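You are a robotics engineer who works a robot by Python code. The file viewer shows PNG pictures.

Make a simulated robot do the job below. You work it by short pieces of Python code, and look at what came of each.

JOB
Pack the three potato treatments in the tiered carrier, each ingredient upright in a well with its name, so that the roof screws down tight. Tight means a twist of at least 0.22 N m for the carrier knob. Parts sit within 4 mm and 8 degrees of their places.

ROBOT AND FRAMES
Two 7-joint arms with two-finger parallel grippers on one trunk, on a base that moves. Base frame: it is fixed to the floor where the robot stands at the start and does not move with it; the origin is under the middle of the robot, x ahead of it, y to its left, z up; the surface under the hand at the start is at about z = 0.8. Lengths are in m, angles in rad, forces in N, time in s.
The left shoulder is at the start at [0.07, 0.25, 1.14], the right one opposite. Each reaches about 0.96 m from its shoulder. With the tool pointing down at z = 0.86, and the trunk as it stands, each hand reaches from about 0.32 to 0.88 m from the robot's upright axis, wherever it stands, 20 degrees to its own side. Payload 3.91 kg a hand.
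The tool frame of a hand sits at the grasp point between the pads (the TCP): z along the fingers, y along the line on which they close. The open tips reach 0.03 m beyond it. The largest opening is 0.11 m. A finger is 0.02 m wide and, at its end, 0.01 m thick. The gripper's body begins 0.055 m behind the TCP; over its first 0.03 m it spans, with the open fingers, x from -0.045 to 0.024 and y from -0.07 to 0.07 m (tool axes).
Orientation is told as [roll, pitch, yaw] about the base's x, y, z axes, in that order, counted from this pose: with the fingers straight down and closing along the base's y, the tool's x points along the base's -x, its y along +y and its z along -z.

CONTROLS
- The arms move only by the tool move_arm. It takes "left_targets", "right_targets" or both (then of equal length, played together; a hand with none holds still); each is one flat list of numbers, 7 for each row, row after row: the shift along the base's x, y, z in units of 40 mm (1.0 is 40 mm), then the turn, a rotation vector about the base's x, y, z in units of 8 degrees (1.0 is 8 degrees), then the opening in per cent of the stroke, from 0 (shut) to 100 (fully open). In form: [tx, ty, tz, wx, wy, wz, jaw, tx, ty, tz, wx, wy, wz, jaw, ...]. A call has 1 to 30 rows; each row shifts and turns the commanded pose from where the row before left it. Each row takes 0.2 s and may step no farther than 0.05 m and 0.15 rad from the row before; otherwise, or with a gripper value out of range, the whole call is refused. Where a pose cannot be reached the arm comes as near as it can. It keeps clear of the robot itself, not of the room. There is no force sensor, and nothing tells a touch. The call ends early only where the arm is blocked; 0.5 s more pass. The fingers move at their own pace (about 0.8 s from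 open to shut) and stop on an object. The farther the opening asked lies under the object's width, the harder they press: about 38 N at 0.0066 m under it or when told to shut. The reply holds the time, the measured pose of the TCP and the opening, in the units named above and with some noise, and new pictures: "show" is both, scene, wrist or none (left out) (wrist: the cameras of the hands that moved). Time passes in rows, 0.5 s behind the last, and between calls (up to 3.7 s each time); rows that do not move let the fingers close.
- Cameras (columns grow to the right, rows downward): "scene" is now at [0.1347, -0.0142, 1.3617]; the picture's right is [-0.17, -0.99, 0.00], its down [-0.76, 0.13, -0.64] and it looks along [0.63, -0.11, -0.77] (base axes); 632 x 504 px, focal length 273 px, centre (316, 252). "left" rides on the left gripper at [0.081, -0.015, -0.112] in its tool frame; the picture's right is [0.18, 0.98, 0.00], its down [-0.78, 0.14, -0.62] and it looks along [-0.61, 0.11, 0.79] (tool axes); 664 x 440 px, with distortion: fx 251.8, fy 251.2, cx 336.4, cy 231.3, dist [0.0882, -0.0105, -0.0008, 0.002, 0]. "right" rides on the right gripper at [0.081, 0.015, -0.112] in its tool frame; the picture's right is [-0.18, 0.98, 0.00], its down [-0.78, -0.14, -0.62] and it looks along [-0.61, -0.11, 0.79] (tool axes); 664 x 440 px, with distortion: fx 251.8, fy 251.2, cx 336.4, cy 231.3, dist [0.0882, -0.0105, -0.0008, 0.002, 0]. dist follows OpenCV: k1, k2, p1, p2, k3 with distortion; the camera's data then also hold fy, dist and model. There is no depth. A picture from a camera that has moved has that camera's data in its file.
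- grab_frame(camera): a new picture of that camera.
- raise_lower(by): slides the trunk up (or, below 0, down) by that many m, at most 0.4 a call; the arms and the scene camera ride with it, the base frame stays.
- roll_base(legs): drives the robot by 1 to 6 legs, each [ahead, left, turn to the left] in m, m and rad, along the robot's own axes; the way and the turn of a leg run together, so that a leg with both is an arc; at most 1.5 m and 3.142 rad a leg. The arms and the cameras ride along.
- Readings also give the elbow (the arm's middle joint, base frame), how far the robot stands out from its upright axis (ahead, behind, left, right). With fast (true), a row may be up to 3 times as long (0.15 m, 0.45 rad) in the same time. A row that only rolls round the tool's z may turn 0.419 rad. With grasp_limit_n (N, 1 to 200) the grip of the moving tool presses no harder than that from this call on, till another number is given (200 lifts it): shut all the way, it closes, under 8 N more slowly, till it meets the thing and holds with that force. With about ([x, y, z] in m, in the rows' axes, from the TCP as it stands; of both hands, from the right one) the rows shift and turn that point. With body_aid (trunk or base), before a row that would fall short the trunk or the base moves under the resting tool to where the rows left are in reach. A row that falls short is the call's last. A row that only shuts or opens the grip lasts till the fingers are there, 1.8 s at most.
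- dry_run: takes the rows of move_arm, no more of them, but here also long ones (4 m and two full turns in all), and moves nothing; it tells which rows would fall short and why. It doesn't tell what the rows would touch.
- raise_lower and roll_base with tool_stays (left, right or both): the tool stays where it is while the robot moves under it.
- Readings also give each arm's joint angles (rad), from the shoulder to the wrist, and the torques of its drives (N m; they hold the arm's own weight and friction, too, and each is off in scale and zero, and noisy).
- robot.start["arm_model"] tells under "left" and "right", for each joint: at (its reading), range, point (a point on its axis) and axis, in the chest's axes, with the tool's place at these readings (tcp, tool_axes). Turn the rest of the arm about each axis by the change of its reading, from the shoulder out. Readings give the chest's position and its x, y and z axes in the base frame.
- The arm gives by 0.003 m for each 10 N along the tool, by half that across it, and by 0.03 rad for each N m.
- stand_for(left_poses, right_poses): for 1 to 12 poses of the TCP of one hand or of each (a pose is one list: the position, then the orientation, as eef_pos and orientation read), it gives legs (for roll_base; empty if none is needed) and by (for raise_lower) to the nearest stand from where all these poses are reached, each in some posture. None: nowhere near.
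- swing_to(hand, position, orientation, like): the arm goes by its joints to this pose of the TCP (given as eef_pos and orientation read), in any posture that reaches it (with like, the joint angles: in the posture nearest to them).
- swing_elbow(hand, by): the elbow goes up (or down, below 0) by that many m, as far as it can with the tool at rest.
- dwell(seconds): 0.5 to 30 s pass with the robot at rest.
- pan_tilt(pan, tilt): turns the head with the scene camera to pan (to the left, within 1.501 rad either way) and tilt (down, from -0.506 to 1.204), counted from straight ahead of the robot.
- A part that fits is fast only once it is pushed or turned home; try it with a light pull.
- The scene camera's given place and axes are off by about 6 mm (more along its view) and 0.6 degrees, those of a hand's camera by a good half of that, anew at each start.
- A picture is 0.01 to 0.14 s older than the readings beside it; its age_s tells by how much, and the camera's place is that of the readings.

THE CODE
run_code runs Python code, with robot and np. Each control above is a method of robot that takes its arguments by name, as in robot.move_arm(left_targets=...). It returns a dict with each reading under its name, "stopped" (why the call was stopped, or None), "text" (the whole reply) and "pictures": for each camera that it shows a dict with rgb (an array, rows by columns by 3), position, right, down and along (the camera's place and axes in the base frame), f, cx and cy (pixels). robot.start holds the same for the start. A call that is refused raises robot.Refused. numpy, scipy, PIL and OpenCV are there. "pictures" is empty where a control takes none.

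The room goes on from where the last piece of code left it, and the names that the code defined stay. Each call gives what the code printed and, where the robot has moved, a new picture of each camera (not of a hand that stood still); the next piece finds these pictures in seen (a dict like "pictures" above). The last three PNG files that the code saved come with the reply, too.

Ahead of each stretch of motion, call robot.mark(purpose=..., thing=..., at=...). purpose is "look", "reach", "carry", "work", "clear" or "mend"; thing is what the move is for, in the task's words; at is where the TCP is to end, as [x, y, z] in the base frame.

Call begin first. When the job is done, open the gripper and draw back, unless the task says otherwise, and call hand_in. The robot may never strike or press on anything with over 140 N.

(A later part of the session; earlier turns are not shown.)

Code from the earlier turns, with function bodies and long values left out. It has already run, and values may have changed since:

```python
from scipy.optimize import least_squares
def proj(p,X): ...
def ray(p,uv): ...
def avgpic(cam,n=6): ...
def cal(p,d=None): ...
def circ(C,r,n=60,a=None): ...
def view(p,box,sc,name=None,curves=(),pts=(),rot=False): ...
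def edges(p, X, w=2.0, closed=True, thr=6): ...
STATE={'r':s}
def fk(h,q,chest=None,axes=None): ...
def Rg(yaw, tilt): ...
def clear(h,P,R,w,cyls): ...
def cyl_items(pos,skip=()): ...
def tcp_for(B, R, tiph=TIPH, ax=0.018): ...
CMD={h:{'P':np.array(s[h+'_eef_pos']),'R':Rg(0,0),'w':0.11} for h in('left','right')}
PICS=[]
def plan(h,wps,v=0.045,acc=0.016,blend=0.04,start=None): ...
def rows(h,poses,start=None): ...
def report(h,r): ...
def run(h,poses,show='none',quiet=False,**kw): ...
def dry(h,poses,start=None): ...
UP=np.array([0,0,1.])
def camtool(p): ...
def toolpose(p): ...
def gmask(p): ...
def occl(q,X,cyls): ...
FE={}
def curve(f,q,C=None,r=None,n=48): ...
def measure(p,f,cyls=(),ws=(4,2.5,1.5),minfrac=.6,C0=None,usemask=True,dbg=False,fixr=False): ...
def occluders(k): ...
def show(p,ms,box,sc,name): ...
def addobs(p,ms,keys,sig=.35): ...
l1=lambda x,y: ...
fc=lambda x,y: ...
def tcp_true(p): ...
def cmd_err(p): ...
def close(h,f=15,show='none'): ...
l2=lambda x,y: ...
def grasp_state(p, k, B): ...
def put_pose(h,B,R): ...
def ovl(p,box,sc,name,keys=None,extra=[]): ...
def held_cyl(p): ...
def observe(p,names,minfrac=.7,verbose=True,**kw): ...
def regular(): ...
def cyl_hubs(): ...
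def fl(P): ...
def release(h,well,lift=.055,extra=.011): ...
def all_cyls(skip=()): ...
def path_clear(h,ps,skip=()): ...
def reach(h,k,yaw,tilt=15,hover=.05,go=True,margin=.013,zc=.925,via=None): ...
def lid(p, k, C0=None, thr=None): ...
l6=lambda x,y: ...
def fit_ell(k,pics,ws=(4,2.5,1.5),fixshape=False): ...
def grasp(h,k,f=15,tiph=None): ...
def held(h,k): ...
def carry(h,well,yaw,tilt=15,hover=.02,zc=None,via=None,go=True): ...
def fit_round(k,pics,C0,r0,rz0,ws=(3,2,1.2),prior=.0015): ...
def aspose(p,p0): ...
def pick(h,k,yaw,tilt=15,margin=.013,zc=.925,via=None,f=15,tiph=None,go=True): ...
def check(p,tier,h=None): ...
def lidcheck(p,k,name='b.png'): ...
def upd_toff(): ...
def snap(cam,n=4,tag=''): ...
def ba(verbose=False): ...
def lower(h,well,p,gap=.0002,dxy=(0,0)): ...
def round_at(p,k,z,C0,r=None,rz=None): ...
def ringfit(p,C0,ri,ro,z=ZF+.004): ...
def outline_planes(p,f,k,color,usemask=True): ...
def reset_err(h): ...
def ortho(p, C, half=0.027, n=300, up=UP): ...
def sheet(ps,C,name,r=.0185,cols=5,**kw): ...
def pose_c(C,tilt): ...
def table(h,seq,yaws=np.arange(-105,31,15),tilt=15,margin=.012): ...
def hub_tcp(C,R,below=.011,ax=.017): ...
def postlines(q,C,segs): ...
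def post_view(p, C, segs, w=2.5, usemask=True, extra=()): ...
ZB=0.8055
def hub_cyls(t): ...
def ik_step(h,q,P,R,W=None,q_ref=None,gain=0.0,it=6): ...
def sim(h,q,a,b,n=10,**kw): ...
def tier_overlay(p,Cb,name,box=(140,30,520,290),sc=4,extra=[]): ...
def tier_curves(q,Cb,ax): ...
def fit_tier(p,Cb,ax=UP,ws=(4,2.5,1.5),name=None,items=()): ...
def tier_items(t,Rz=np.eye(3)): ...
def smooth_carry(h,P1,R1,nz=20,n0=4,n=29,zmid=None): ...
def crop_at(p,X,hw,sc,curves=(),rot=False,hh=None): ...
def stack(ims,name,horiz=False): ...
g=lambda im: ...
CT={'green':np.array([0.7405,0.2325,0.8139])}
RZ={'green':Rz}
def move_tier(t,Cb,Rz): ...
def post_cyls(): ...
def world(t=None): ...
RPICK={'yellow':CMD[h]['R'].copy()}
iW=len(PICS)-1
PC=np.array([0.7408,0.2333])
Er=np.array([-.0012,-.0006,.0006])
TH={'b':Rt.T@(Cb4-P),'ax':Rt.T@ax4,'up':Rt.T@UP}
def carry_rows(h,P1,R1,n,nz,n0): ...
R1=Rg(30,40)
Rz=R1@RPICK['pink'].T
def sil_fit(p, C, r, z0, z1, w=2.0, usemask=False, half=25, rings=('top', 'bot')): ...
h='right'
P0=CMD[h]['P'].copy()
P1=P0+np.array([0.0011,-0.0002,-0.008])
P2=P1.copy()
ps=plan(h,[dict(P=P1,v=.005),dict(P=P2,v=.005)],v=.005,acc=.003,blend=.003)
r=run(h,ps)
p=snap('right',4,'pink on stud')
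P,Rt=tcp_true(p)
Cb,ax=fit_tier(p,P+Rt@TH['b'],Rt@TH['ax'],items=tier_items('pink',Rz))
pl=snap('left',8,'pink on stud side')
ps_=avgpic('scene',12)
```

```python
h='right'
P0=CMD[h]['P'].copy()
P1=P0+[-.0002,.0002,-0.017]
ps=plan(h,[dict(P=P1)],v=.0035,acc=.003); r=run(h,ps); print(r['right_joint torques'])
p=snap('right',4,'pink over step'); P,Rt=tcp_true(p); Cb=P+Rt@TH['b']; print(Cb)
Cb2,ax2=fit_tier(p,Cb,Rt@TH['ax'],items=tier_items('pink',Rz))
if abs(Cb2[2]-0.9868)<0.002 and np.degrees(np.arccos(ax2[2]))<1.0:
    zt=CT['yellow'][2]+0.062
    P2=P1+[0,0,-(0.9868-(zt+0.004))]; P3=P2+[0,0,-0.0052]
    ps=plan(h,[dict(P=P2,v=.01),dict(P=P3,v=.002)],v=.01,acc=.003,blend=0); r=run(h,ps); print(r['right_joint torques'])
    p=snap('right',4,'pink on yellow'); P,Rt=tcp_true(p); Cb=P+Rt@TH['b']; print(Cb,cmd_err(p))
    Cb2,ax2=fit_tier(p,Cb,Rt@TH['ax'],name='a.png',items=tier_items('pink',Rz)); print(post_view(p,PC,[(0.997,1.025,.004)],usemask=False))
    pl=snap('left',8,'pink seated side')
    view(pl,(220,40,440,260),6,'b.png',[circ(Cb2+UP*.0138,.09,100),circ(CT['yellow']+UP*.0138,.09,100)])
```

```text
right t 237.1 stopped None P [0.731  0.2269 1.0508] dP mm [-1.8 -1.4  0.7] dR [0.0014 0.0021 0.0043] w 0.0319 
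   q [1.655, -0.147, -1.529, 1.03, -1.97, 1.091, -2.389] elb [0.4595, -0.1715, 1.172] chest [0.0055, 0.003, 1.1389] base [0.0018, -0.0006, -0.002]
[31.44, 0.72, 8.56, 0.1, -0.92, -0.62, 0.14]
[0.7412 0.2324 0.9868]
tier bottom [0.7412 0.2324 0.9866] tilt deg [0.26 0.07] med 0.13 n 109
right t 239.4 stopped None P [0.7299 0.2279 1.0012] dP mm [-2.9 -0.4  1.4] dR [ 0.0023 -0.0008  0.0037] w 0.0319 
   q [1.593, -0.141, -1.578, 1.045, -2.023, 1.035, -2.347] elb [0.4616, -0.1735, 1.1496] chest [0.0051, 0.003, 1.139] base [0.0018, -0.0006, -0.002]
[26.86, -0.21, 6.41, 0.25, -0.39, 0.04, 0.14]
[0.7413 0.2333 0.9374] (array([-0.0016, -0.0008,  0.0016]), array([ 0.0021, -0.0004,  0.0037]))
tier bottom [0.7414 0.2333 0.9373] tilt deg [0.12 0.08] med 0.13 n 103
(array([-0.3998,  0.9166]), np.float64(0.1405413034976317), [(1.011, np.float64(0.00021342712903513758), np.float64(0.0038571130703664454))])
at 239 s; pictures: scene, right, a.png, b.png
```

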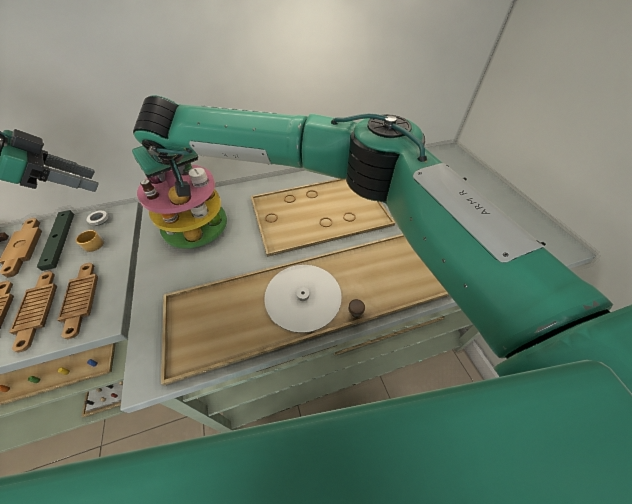

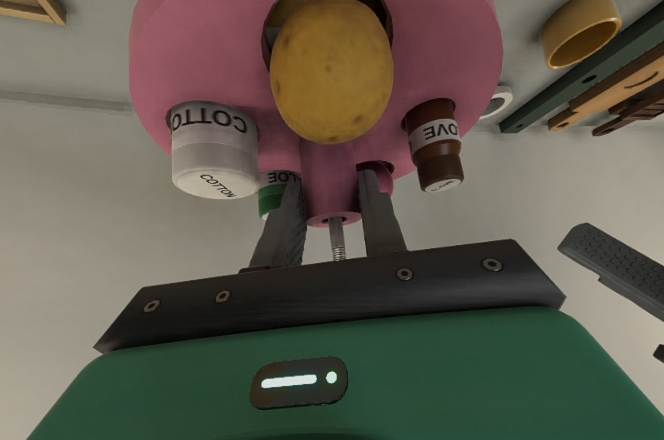

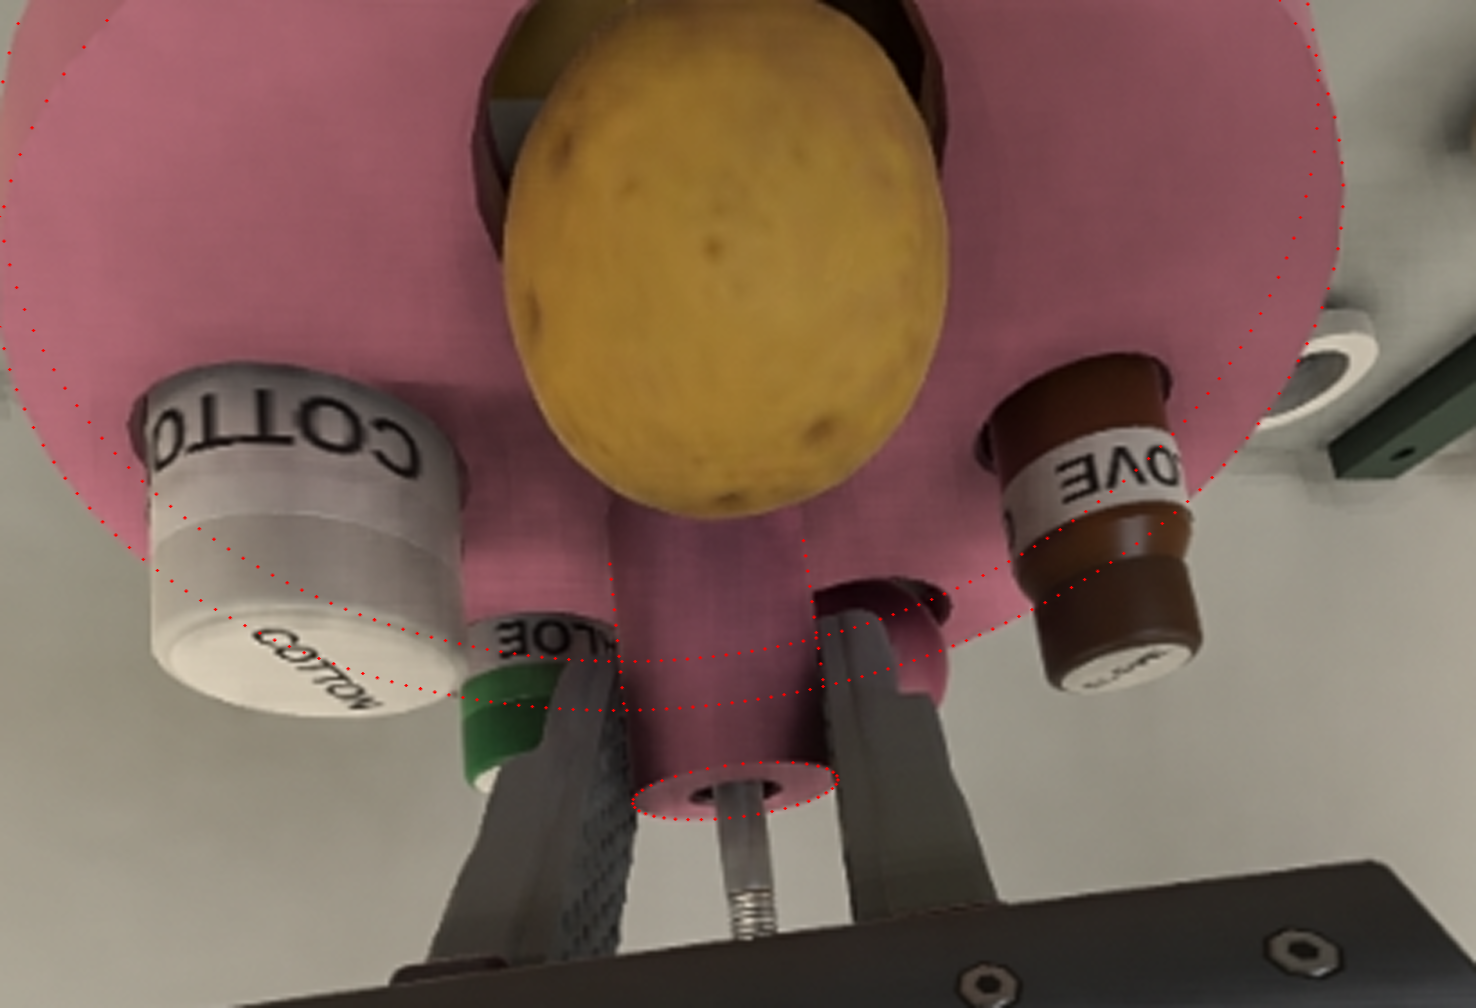

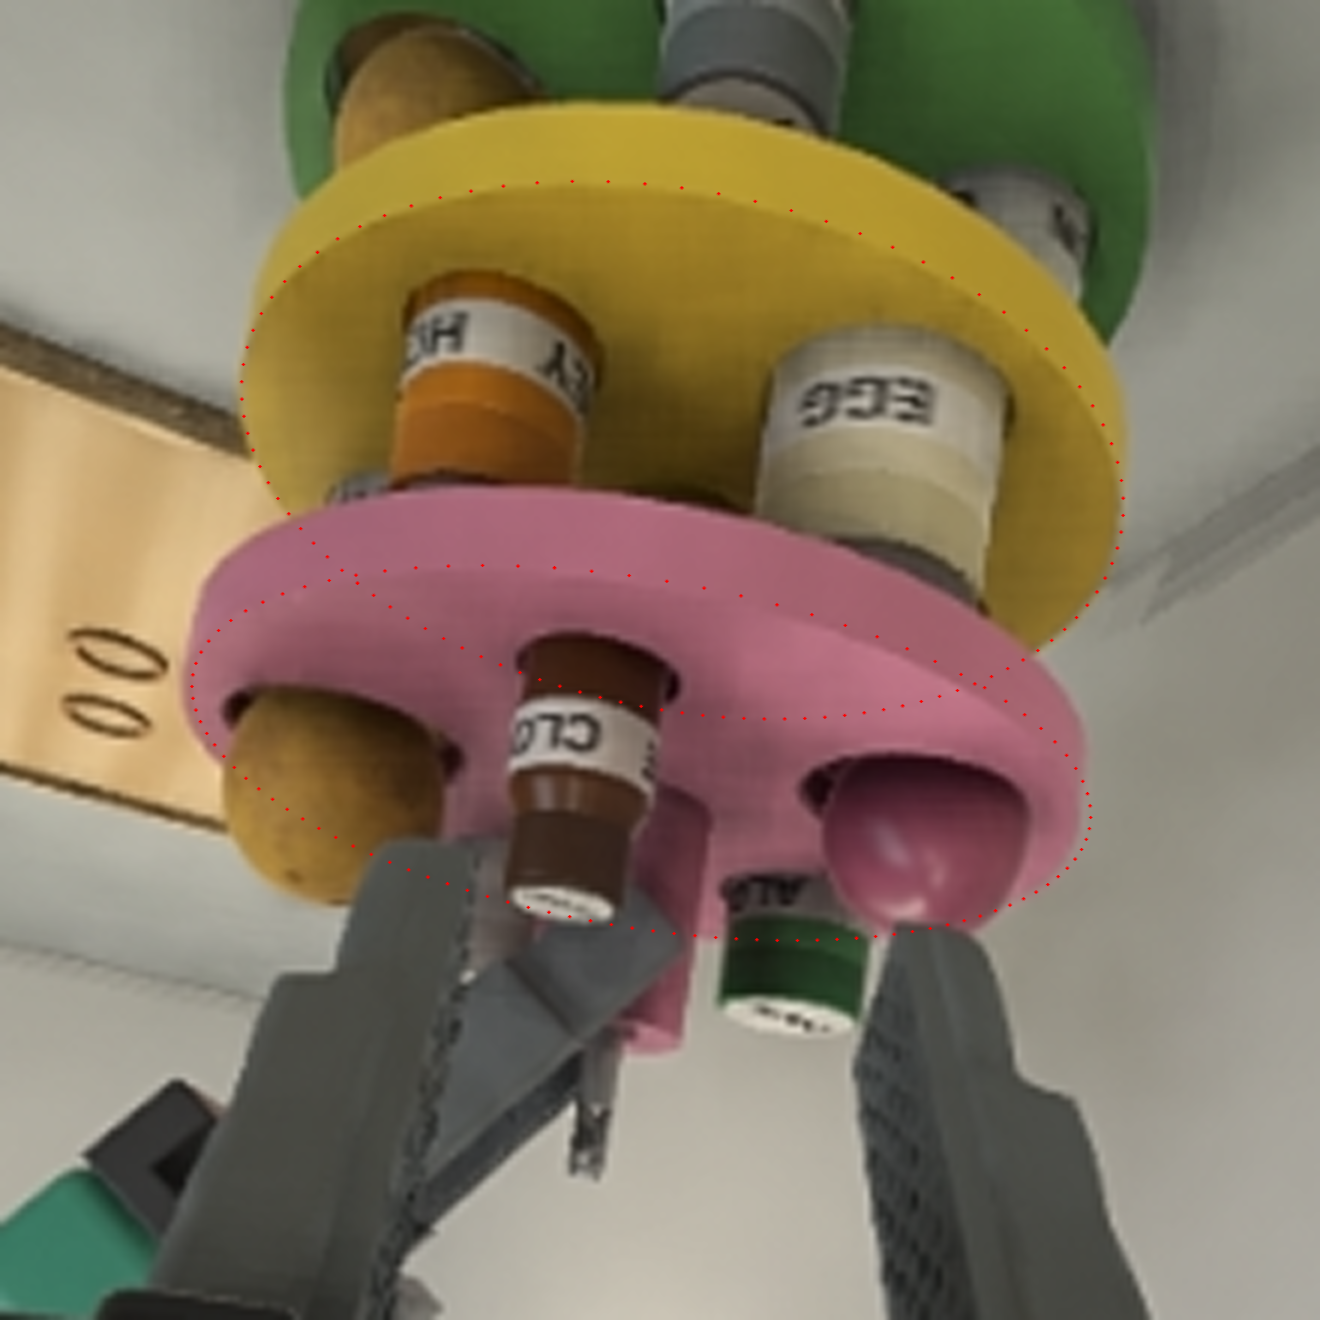

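```python
CT['pink']=np.array([0.7411,0.2333,0.9374]); RZ['pink']=Rz; move_tier('pink',CT['pink'],Rz)
def views_of(X,maxd=.4):
    out=[]
    for i,pp in enumerate(PICS):
        q=cal(pp); d=X-q['position']
        if d@q['along']<0.05 or np.linalg.norm(d)>maxd: continue
        u=proj(q,X[None])[0]; H,W=pp['rgb'].shape[:2]
        if 20<u[0]<W-20 and 15<u[1]<H-20 and (pp['cam']=='scene' or gmask(pp)[int(u[1]),int(u[0])]==0): out.append((i,pp['cam'],pp.get('tag'),round(float(np.linalg.norm(d)),3),u.round(0),round(float(np.degrees(np.arcsin(-d[2]/np.linalg.norm(d)))))))
    return out
CR=FE['roof_hub']['C']; CK=FE['knob']['C']
for o in views_of(CR,.33): print(o)
print()
for o in views_of(CK,.3): print(o)
```

```text
(17, 'left', 'cot2 over well', 0.243, array([ 33., 101.]), 37)
(19, 'left', 'cot2 released', 0.264, array([74., 78.]), 42)
(21, 'left', 'oil over well', 0.252, array([ 48., 127.]), 35)
(22, 'left', 'oil in well', 0.241, array([ 24., 145.]), 31)
(23, 'left', 'oil released', 0.276, array([86., 98.]), 41)
(39, 'right', 'potB over well', 0.279, array([643., 161.]), 30)
(41, 'right', 'potB released', 0.299, array([605., 134.]), 36)
(43, 'right', 'cot1 over well', 0.253, array([583., 163.]), 34)
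(44, 'right', 'cot1 in well', 0.243, array([605., 181.]), 30)
(45, 'right', 'cot1 released', 0.275, array([556., 133.]), 40)

(19, 'left', 'cot2 released', 0.281, array([63., 26.]), 35)
(31, 'right', 'salt over well', 0.145, array([223.,  78.]), 62)
(32, 'right', 'salt in well', 0.129, array([212.,  98.]), 58)
(33, 'right', 'salt released', 0.178, array([237.,  46.]), 67)
(39, 'right', 'potB over well', 0.17, array([518., 105.]), 47)
(40, 'right', 'potB in well', 0.156, array([537., 131.]), 42)
(41, 'right', 'potB released', 0.198, array([488.,  78.]), 54)
at 239 s; pictures: none, as the robot has not moved
```

```python
cs=[circ(CR,.015,40),circ(CR,.005,20),circ(np.r_[CR[:2],.8095],.015,40)]
stack([np.hstack([crop_at(PICS[i],CR,35,10,(),True),crop_at(PICS[i],CR,35,10,cs,True)]) for i in (45,43)],'a.png')
stack([crop_at(PICS[i],CK-UP*.012,55,6.5,(),True) for i in (32,40)],'b.png',True)
cs=[circ(np.r_[CR[:2],.8095],.09,120),circ(np.r_[CR[:2],ZB],.09,120)]
stack([view(PICS[iW],(0,0,200,130),7,None,cs,rot=True), crop_at(PICS[45],CR,110,6,cs,True,65)],'c.png')
```

```text
at 239 s; pictures: a.png, b.png, c.png
```

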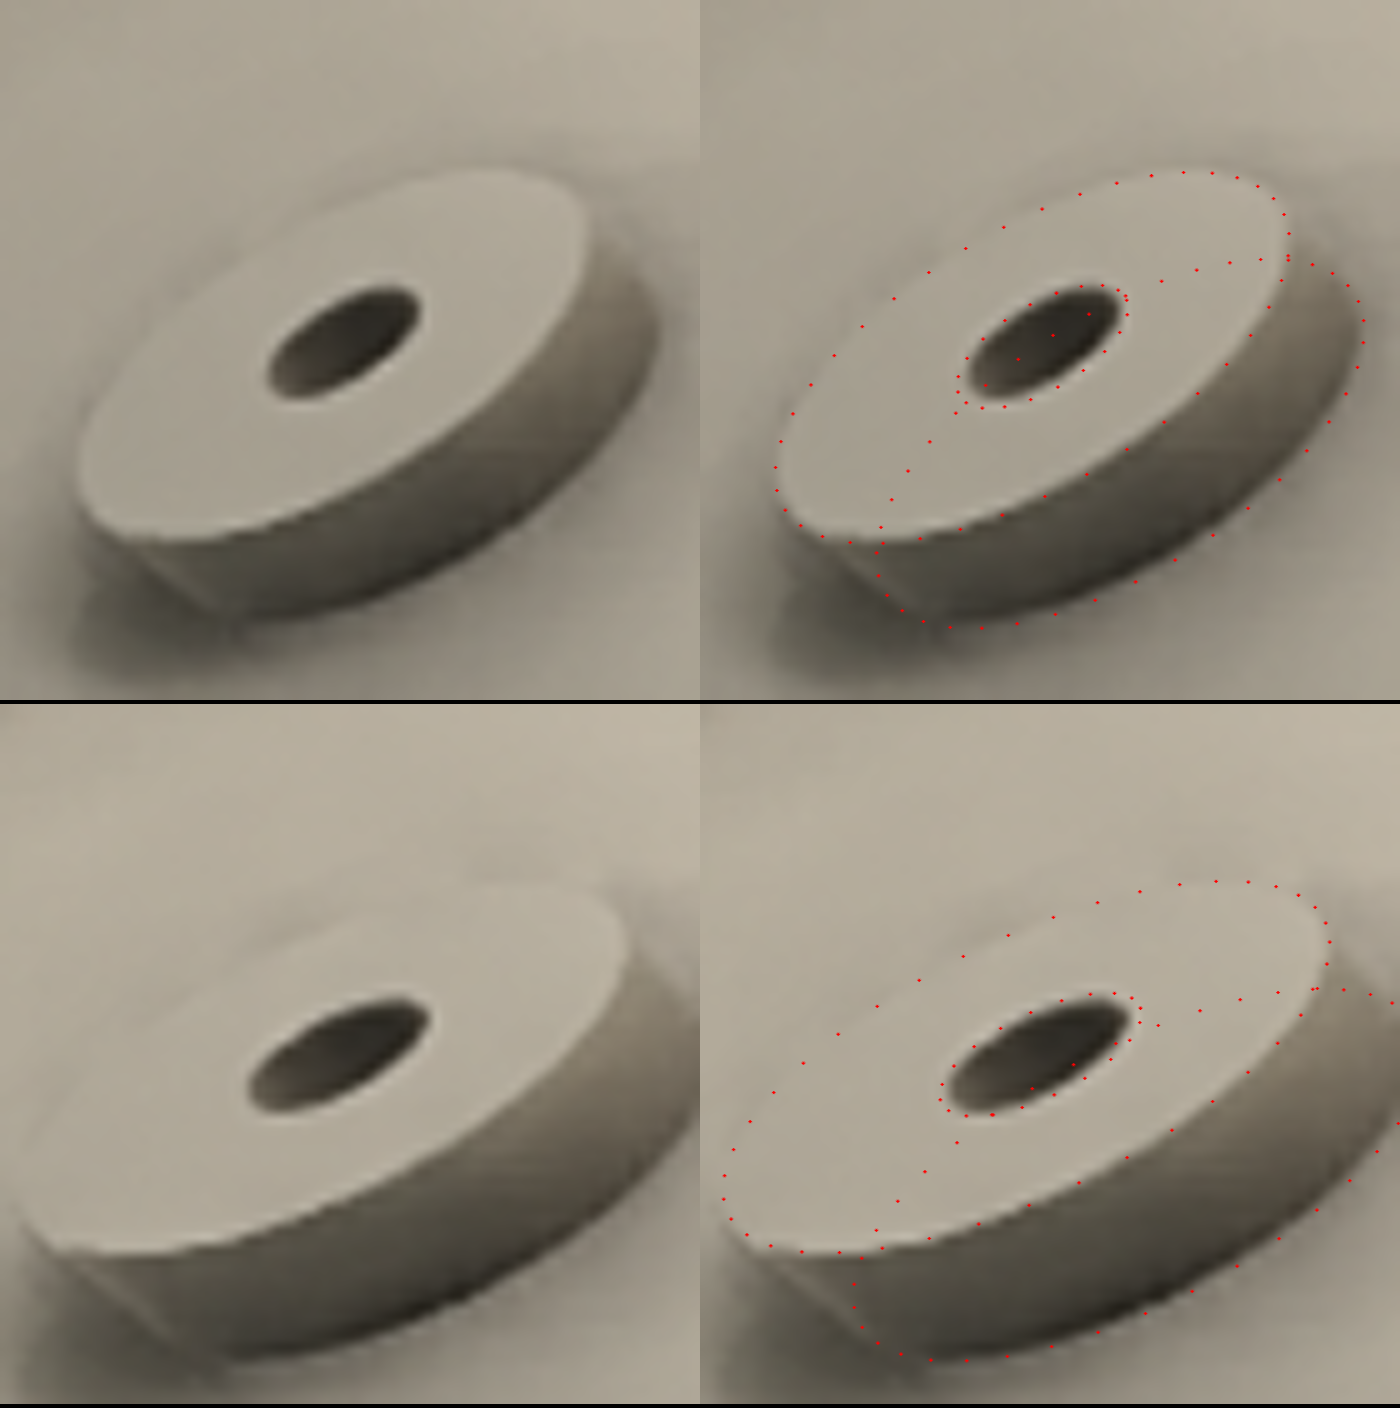

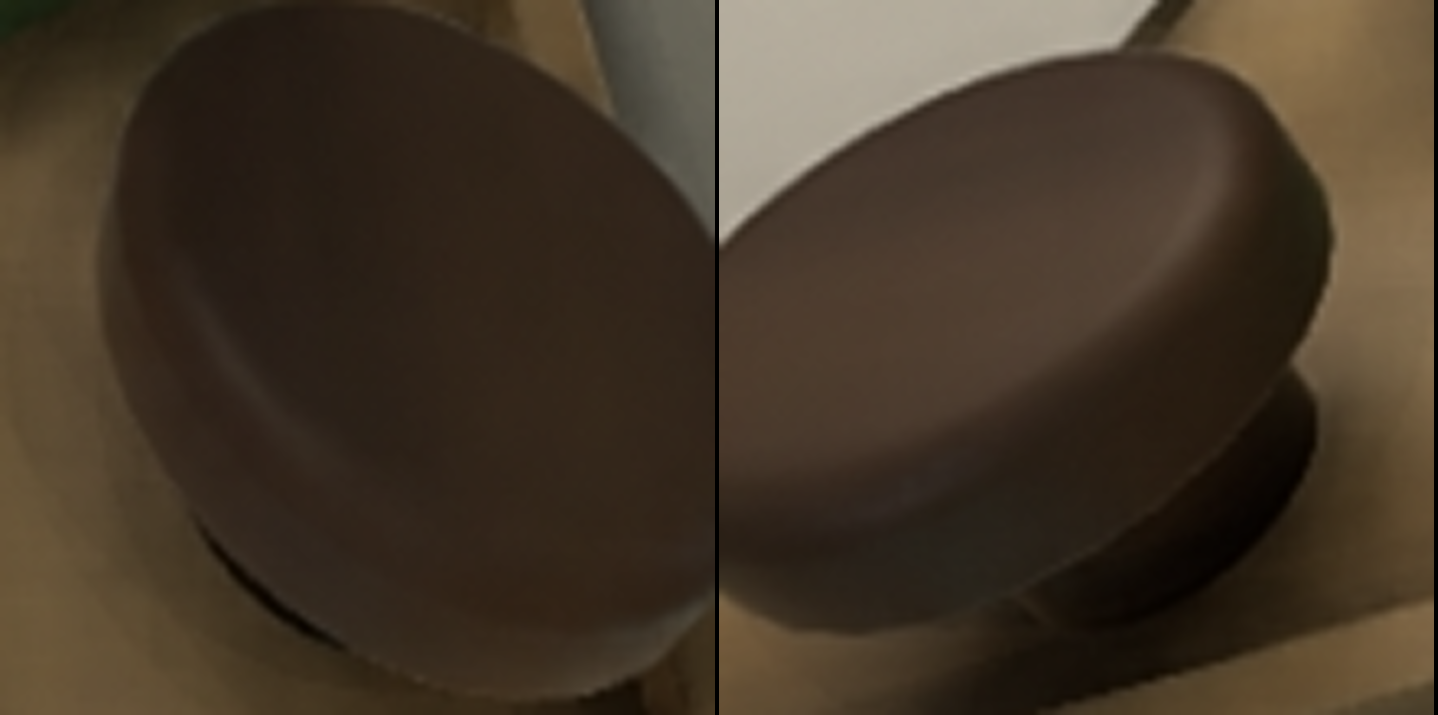

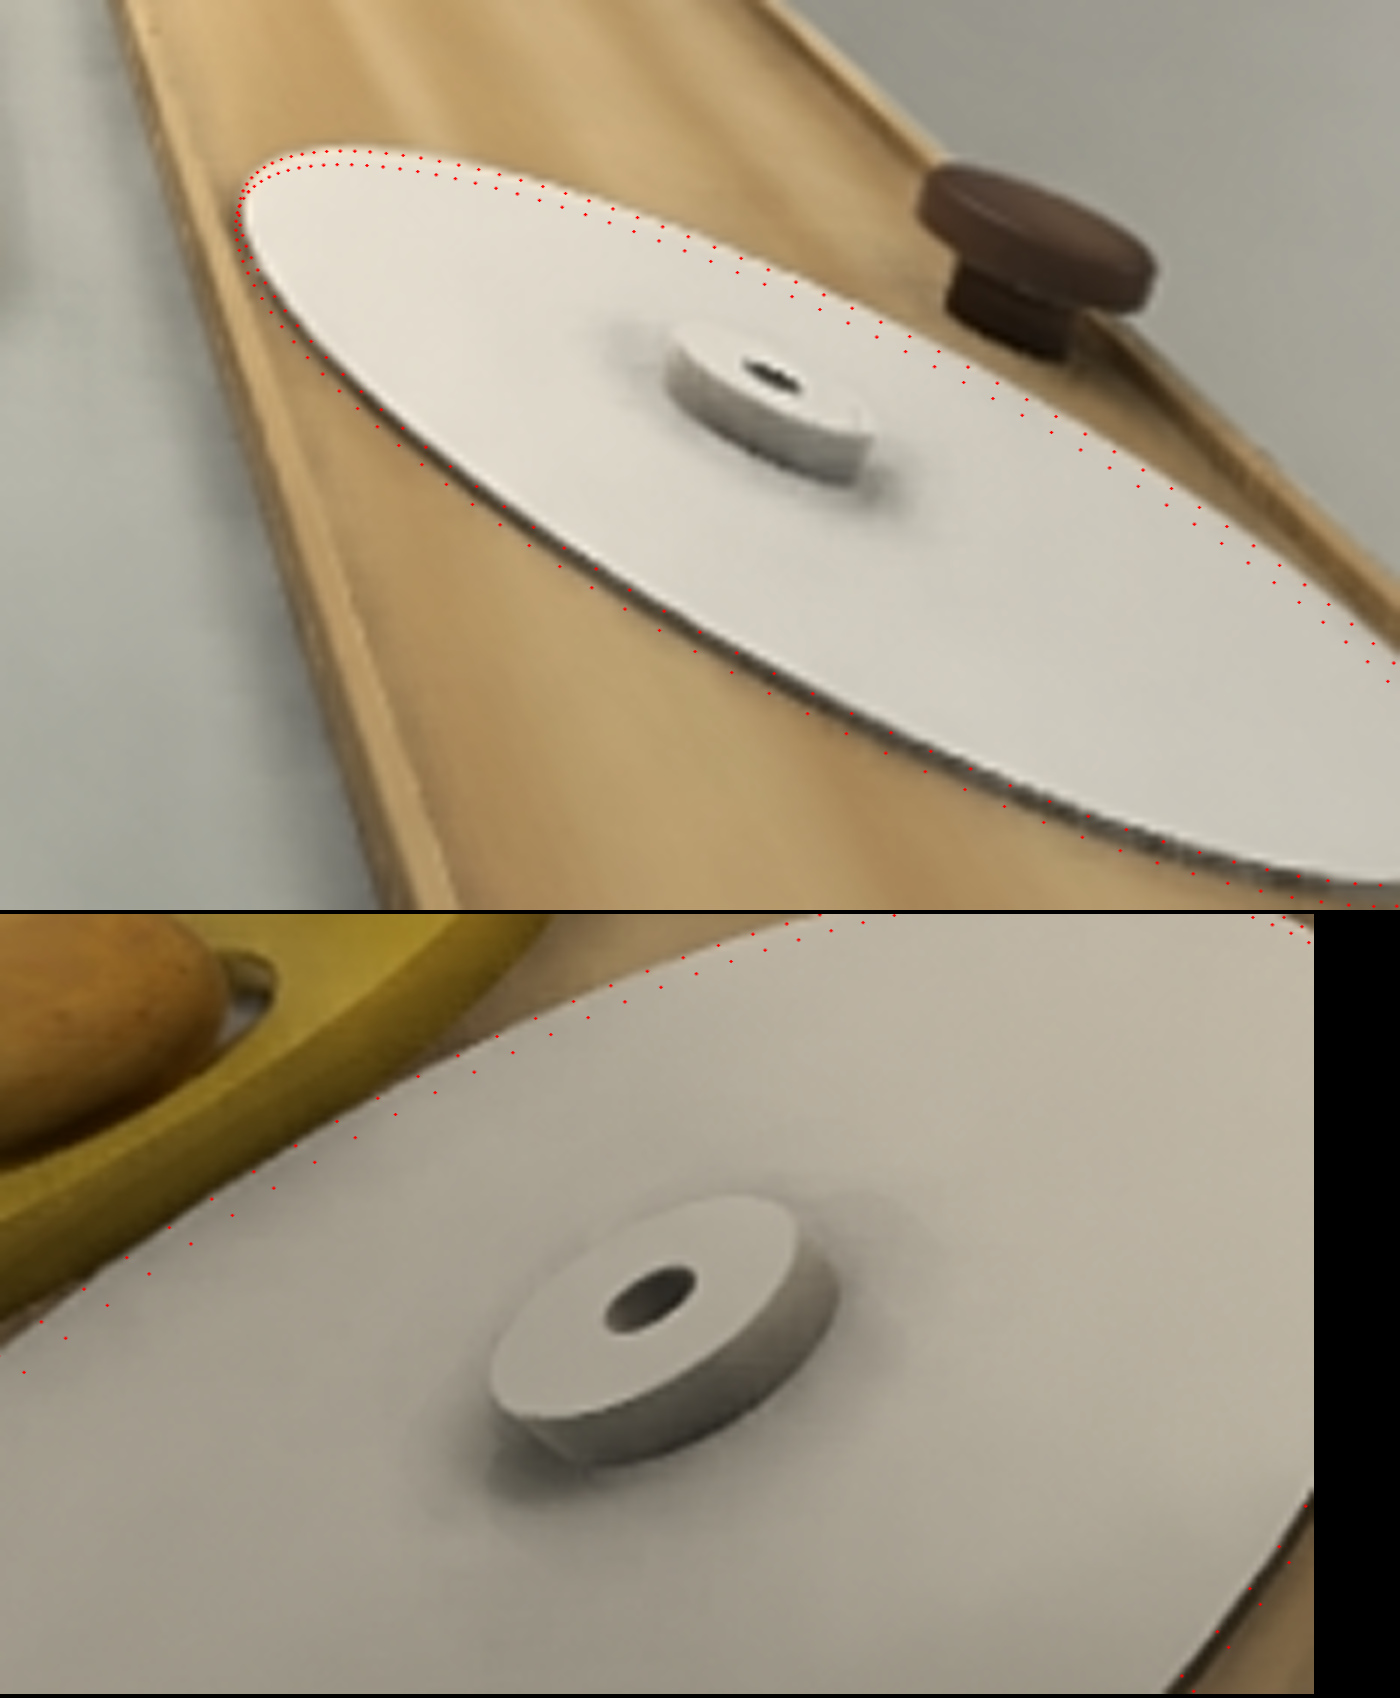

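```python
h='right'
ZR=0.8097   # top of the roof's plate on the tray
def roof_tcp(C,R,gap=.0016,fwd=.004):
    # lowest finger corner 'gap' above the plate and 'fwd' behind the hub's axis
    f=np.array([R[0,2],R[1,2],0]); f/=np.linalg.norm(f); corner=R@np.array([.01,0,.03])
    return np.array([C[0],C[1],C[2]+gap])-f*fwd-corner
Rr=Rg(30,30); Gr=roof_tcp(np.r_[CR[:2],ZR],Rr); print(Gr)
R0=CMD[h]['R']; P0=CMD[h]['P']+[0,0,.0008]
rel=[dict(P=P0,R=R0,w=0.044)]
save=dict(CMD[h]); CMD[h]=dict(rel[-1])
A=P0-R0[:,2]*0.075; B=Gr+UP*.035-Er
ps=plan(h,[dict(P=A,v=.02),dict(P=np.array([.57,.09,1.01]),R=Rg(30,35),v=.042),dict(P=B,R=Rr,v=.042)],v=.042,acc=.008,blend=.06)
CMD[h]=save
W_=world(); W_['roof_hub']=(CR,.015,.8,.822)
print([(round(float(clear(h,p_['P']+Er,p_['R'],p_['w'],W_)[0]),3)) for p_ in ps])
dry(h,rel+ps)
q=np.array(STATE['r']['right_joint angles']); a=CMD[h]
for p_ in ps: q=sim(h,q,a,p_,n=2); a=p_
print(q.round(2),fk(h,q)[2][3].round(3))
P1=Gr+np.r_[PC-CR[:2],1.04-ZB]; q=sim(h,q,a,dict(P=P1,R=Rr),n=15); print(q.round(2))
```

```text
[ 0.4491 -0.045   0.8423]
[0.01, 0.01, 0.02, 0.026, 0.032, 0.034, 0.045, 0.072, 0.103, 0.133, 0.149, 0.11, 0.075, 0.051, 0.036, 0.028, 0.025]
18 every row is in reach
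[ 1.46  0.6  -1.79  2.31 -2.34  1.27 -1.81] [ 0.41  -0.455  1.1  ]
[ 1.71 -0.25 -1.5   0.79 -1.77  1.24 -2.59]
at 239 s; pictures: scene
```

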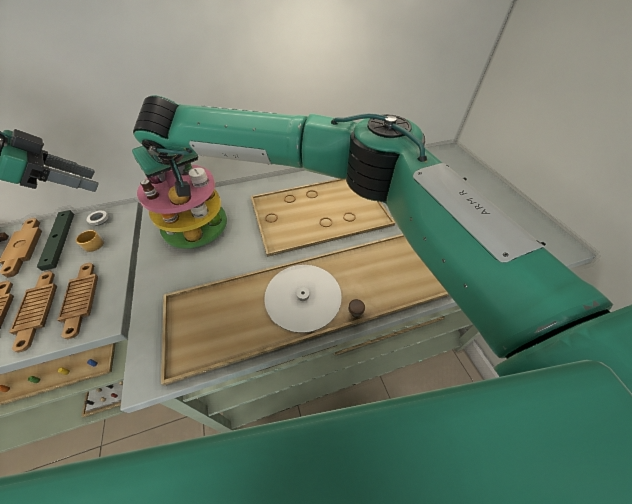

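```python
h='right'
robot.mark(purpose='clear',thing='pink tier',at=fl(A))
r=run(h,rel)
p=snap('right',6,'pink released'); iPr=len(PICS)-1; Cb2,ax2=fit_tier(p,CT['pink'],UP,items=tier_items('pink',Rz)); print(cmd_err(p),post_view(p,PC,[(0.997,1.025,.004)],usemask=False))
robot.mark(purpose='reach',thing='roof',at=fl(Gr))
r=run(h,ps)
p=snap('right',6,'above roof'); print(len(PICS)-1,cmd_err(p))
view(p,(130,0,540,280),3.6,'a.png',[circ(CR,.015,40),circ(CR,.0045,20),circ(np.r_[CR[:2],ZR],.09,120)])
pl=snap('left',10,'three tiers'); iT=len(PICS)-1
view(pl,(220,0,440,260),6,'b.png',rot=True)
ps_=avgpic('scene',12); view(ps_,(120,140,250,265),9,'c.png')
```

```text
right t 240.2 stopped None P [0.7323 0.2265 1.0012] dP mm [-0.5 -1.8  0.6] dR [0.0031 0.0008 0.005 ] w 0.0439 
   q [1.593, -0.143, -1.578, 1.044, -2.021, 1.035, -2.349] elb [0.4616, -0.1735, 1.1496] chest [0.0051, 0.0028, 1.1389] base [0.0018, -0.0006, -0.002]
tier bottom [0.742  0.2333 0.9378] tilt deg [0.03 0.06] med 0.12 n 118
(array([-0.0006, -0.0015,  0.0009]), array([0.002 , 0.001 , 0.0042])) (array([-0.407 ,  0.9134]), np.float64(0.1398677319117074), [(1.011, np.float64(-0.0001068594010484882), np.float64(0.003823078793906349))])
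right t 244.5 stopped None P [ 0.4497 -0.0453  0.8769] dP mm [-0.6 -0.9  0.2] dR [-0.     -0.0016  0.0029] w 0.0439 
   q [1.463, 0.593, -1.782, 2.32, -2.34, 1.285, -1.805] elb [0.4077, -0.4574, 1.0989] chest [0.0043, 0.0013, 1.1388] base [0.0018, -0.0006, -0.002]
106 (array([-0.0004, -0.001 ,  0.0004]), array([-0.0008, -0.0017,  0.0031]))
at 245 s; pictures: scene, right, a.png, b.png, c.png
```

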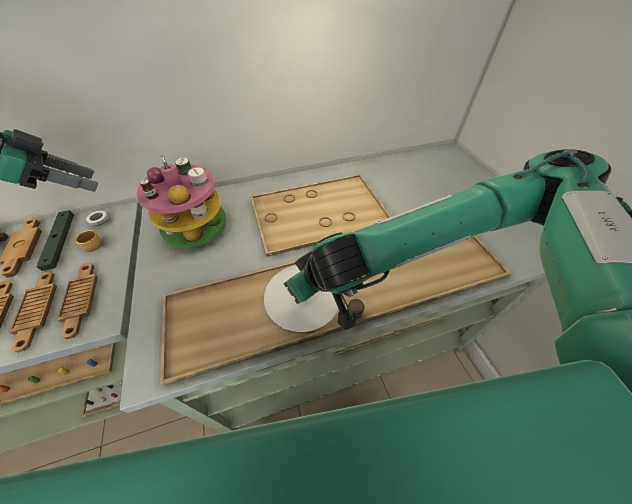

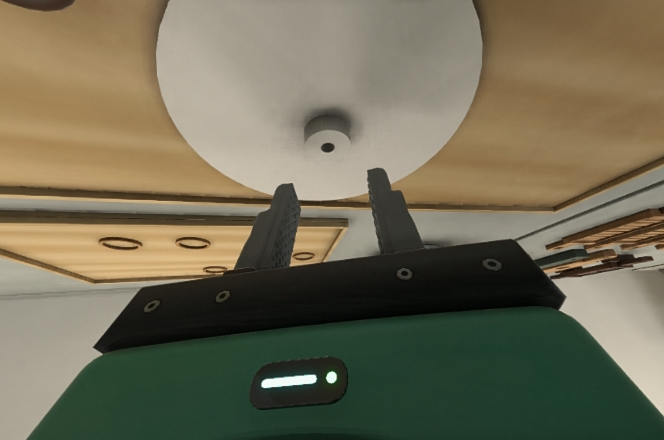

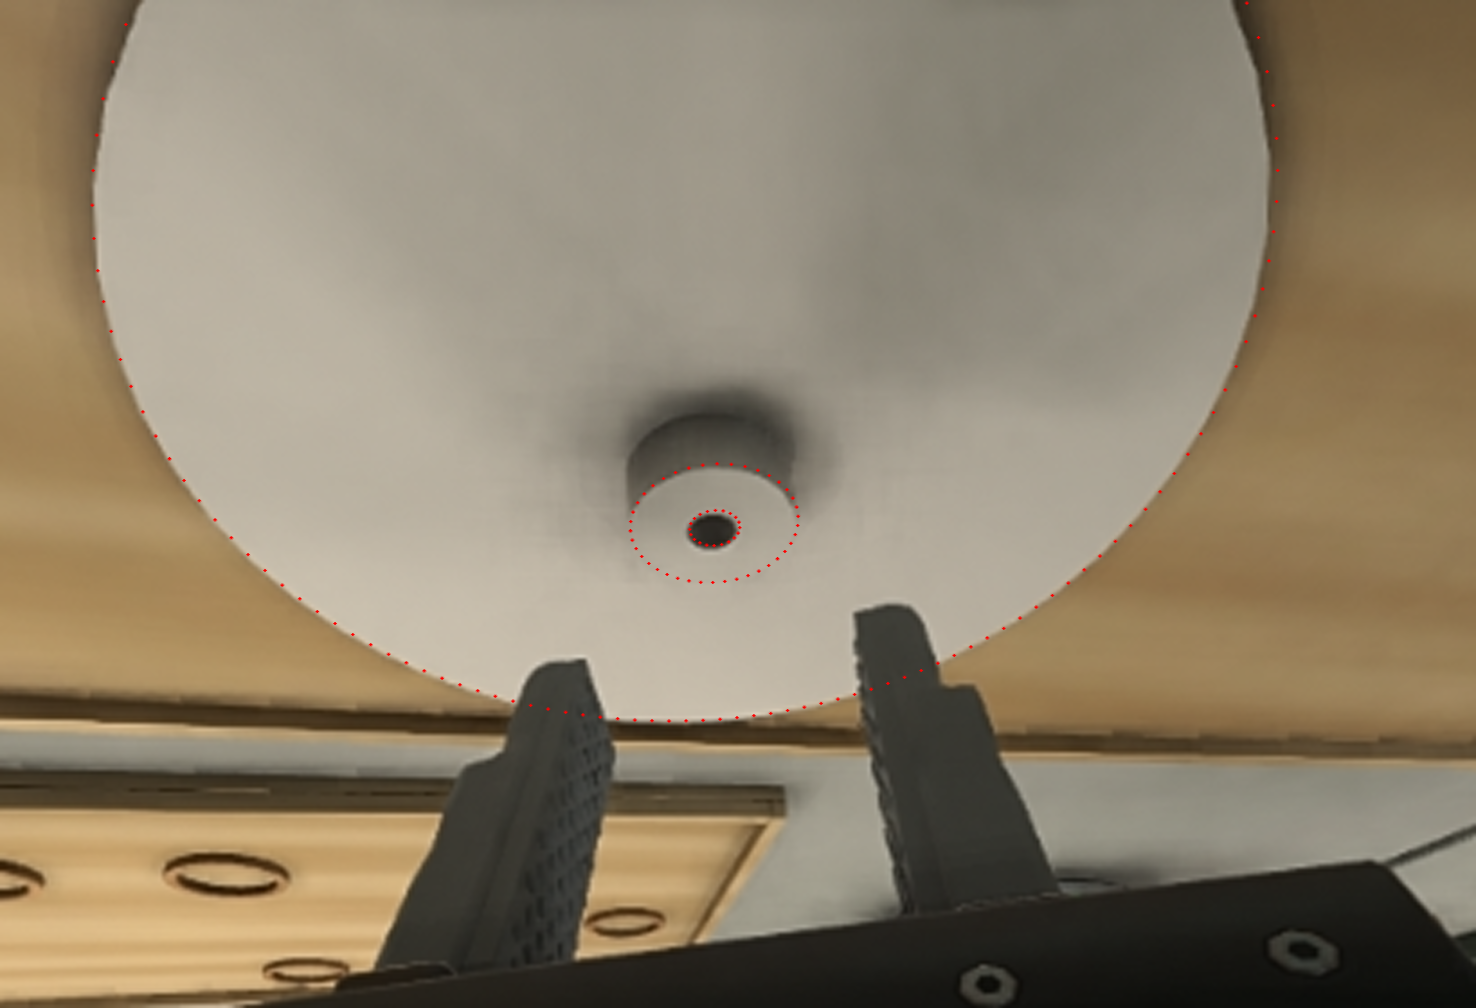

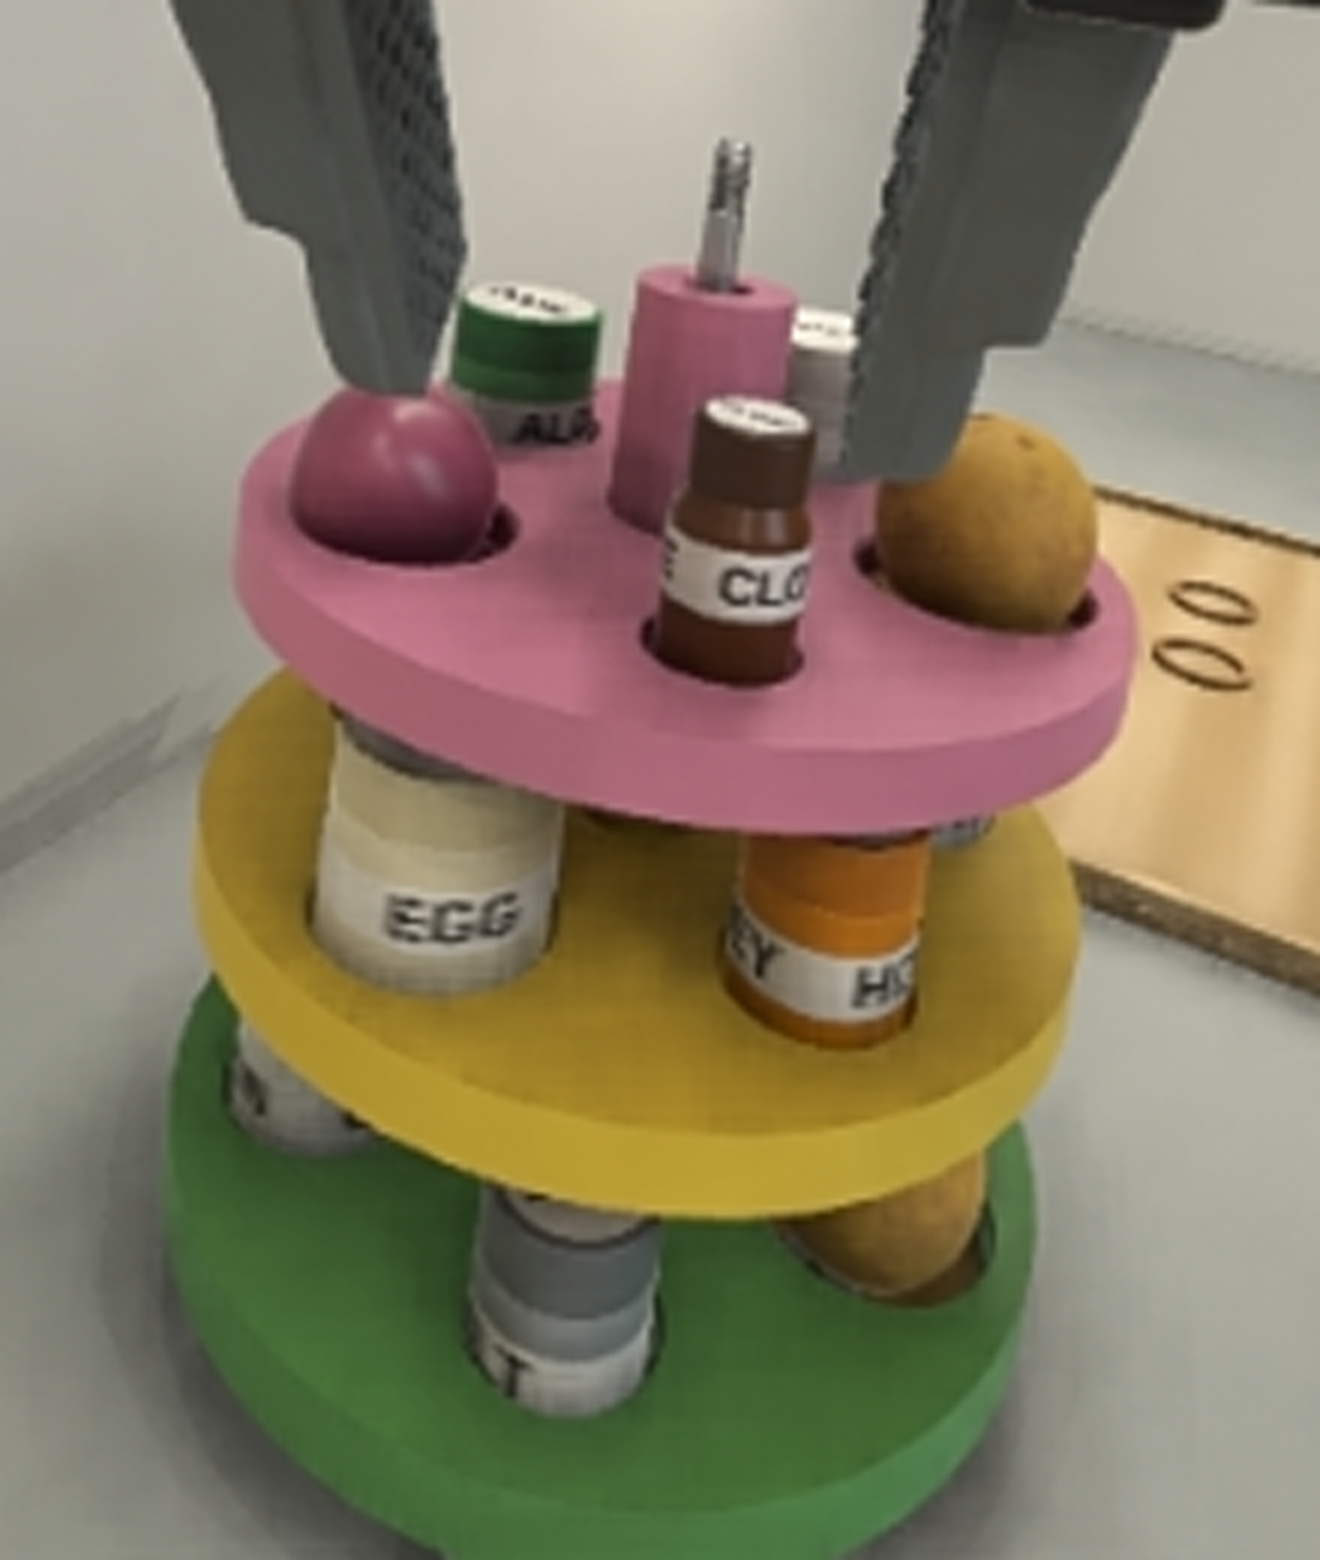

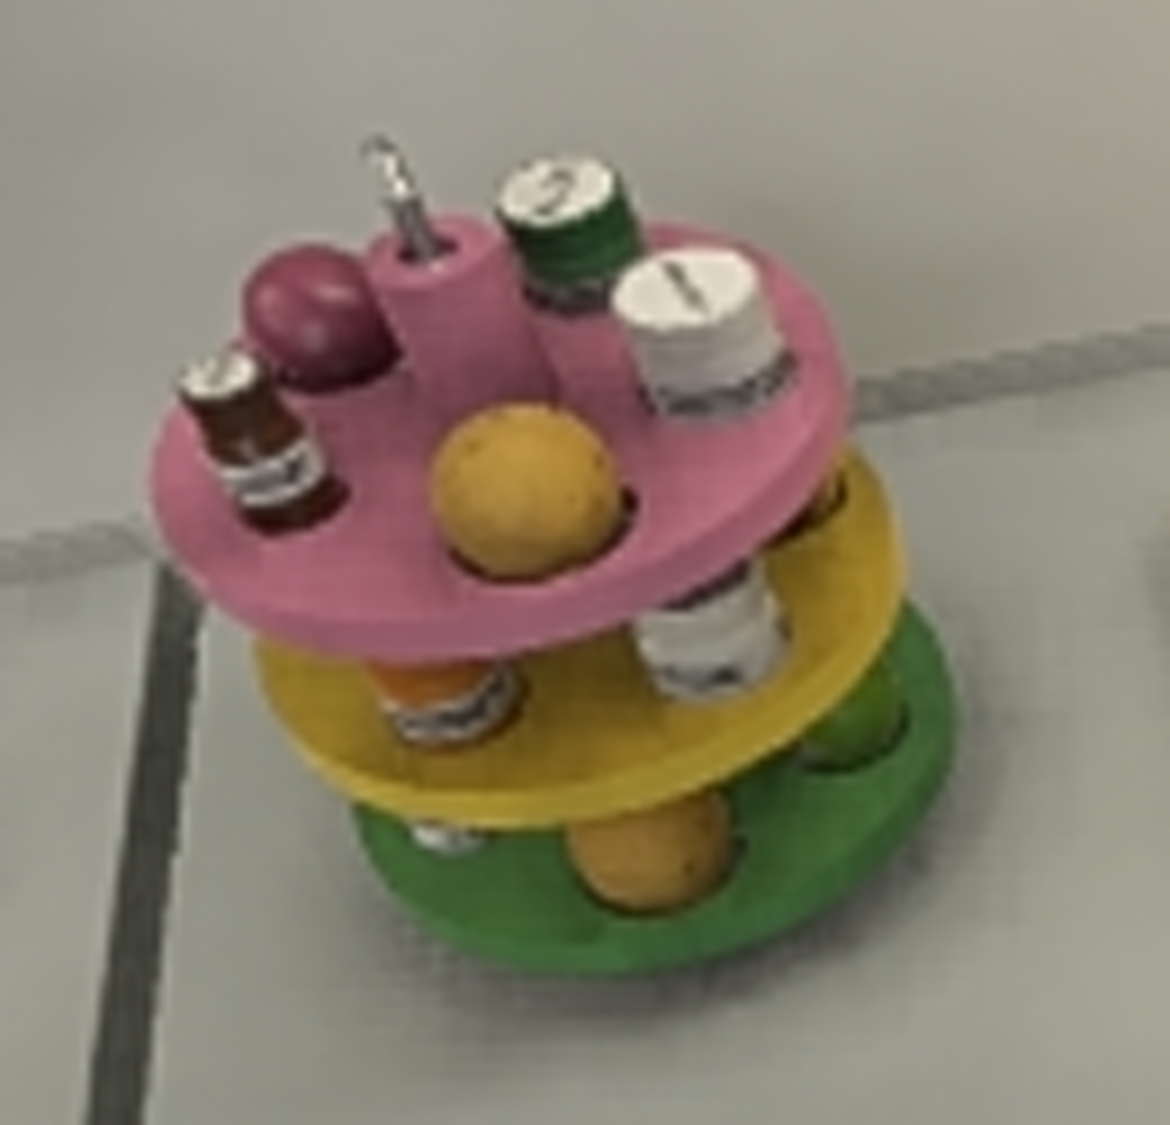

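```python
def ring3(C,ax,r,n):
    ax=np.array(ax,float)/np.linalg.norm(ax); e1=np.cross([0,1,0],ax); e1/=np.linalg.norm(e1); e2=np.cross(ax,e1); t=np.linspace(0,2*np.pi,n,endpoint=False)
    return C+r*(np.cos(t)[:,None]*e1+np.sin(t)[:,None]*e2)
def roof_curves(C,ax,hh=.012,rr=.09):
    ax=np.array(ax,float)/np.linalg.norm(ax)
    return [ring3(C,ax,rr,150),ring3(C+ax*hh,ax,.015,48),ring3(C+ax*hh,ax,.0045,28)]
def fit_roof(p,C,ax=UP,ws=(3,2,1.5),name=None,level=False,hh=.012,box=(130,0,540,280),sc=3.6):
    q=cal(p); H,W=p['rgb'].shape[:2]; v=np.r_[C,np.array(ax[:2])/ax[2]]
    cur=lambda v:roof_curves(v[:3],np.r_[v[3:5],1],hh)
    for w in ws:
        E=[]
        for i,X in enumerate(cur(v)):
            uv,ok,g=edges(p,X,w,closed=True,thr=5); u0=proj(q,X); ui=np.clip(u0,0,[W-1,H-1]).astype(int)
            ok&=(u0[:,0]>4)&(u0[:,0]<W-4)&(u0[:,1]>4)&(u0[:,1]<H-4)
            d=X-X.mean(0); near=(d*(q['position']-X)).sum(1)/np.linalg.norm(d,axis=1)/np.linalg.norm(q['position']-X,axis=1)
            if i==0: ok&=(gmask(p)[ui[:,1],ui[:,0]]==0)&(near<0)
            if i==1: ok&=near>0.2
            t=np.roll(u0,-1,0)-np.roll(u0,1,0); t/=np.linalg.norm(t,axis=1,keepdims=True)
            E.append((uv,np.stack([t[:,1],-t[:,0]],1),ok))
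        f=lambda v:np.concatenate([((proj(q,X)-uv)*n).sum(1)[ok] for X,(uv,n,ok) in zip(cur(v),E)]+[v[3:5]*(1e4 if level else 20)])
        o=least_squares(f,v,loss='cauchy',f_scale=.4,x_scale=[.001]*3+[.01]*2) if not level else least_squares(lambda x:f(np.r_[x,0,0]),v[:3],loss='cauchy',f_scale=.4,x_scale=.001)
        v=o.x if not level else np.r_[o.x,0,0]
    if name: view(p,box,sc,name,cur(v))
    a=np.r_[v[3:5],1]; print('roof plate top',v[:3],'tilt deg',np.degrees(v[3:5]).round(2),'med',np.median(abs(o.fun)).round(2),'n',[int(e[2].sum()) for e in E])
    return v[:3],a/np.linalg.norm(a)
h='right'
C1,a1=fit_roof(p,np.r_[CR[:2],ZR]); C1,a1=fit_roof(p,np.r_[CR[:2],ZR],level=True)
P,Rt=tcp_true(p); G=roof_tcp(C1,Rr); d=G-P; print(d)
Pg=CMD[h]['P']+d
ps=plan(h,[dict(P=Pg+UP*.018),dict(P=Pg+UP*.0005)],v=.010,acc=.004,blend=.01)
r=run(h,ps); print(r['right_joint torques'])
p=snap('right',6,'at roof hub'); P,Rt=tcp_true(p)
C2,a2=fit_roof(p,C1); C2,a2=fit_roof(p,C1,level=True,name='a.png'); print('to go',roof_tcp(C2,Rr)-P, Rt.T@(roof_tcp(C2,Rr)-P))
```

```text
roof plate top [ 0.4593 -0.0399  0.8095] tilt deg [-0.01 -0.03] med 0.11 n [90, 18, 28]
roof plate top [ 0.4593 -0.0399  0.8096] tilt deg [0. 0.] med 0.11 n [90, 18, 28]
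[ 0.0005  0.0004 -0.035 ]
right t 246.1 stopped None P [ 0.4504 -0.0466  0.8424] dP mm [-0.3 -2.6  0.2] dR [-0.0016  0.0009  0.0039] w 0.0439 
   q [1.398, 0.588, -1.826, 2.285, -2.433, 1.253, -1.799] elb [0.4086, -0.4564, 1.0746] chest [0.0043, 0.0013, 1.1388] base [0.0018, -0.0006, -0.002]
[20.49, -0.36, 6.97, 3.81, -0.79, -0.19, 0.21]
roof plate top [ 0.4586 -0.0406  0.8101] tilt deg [0.07 0.08] med 0.12 n [84, 19, 28]
roof plate top [ 0.4586 -0.0406  0.8101] tilt deg [0. 0.] med 0.12 n [84, 19, 28]
to go [-0.0005  0.0002  0.0006] [ 0.      0.0004 -0.0006]
at 246 s; pictures: scene, right, a.png
```

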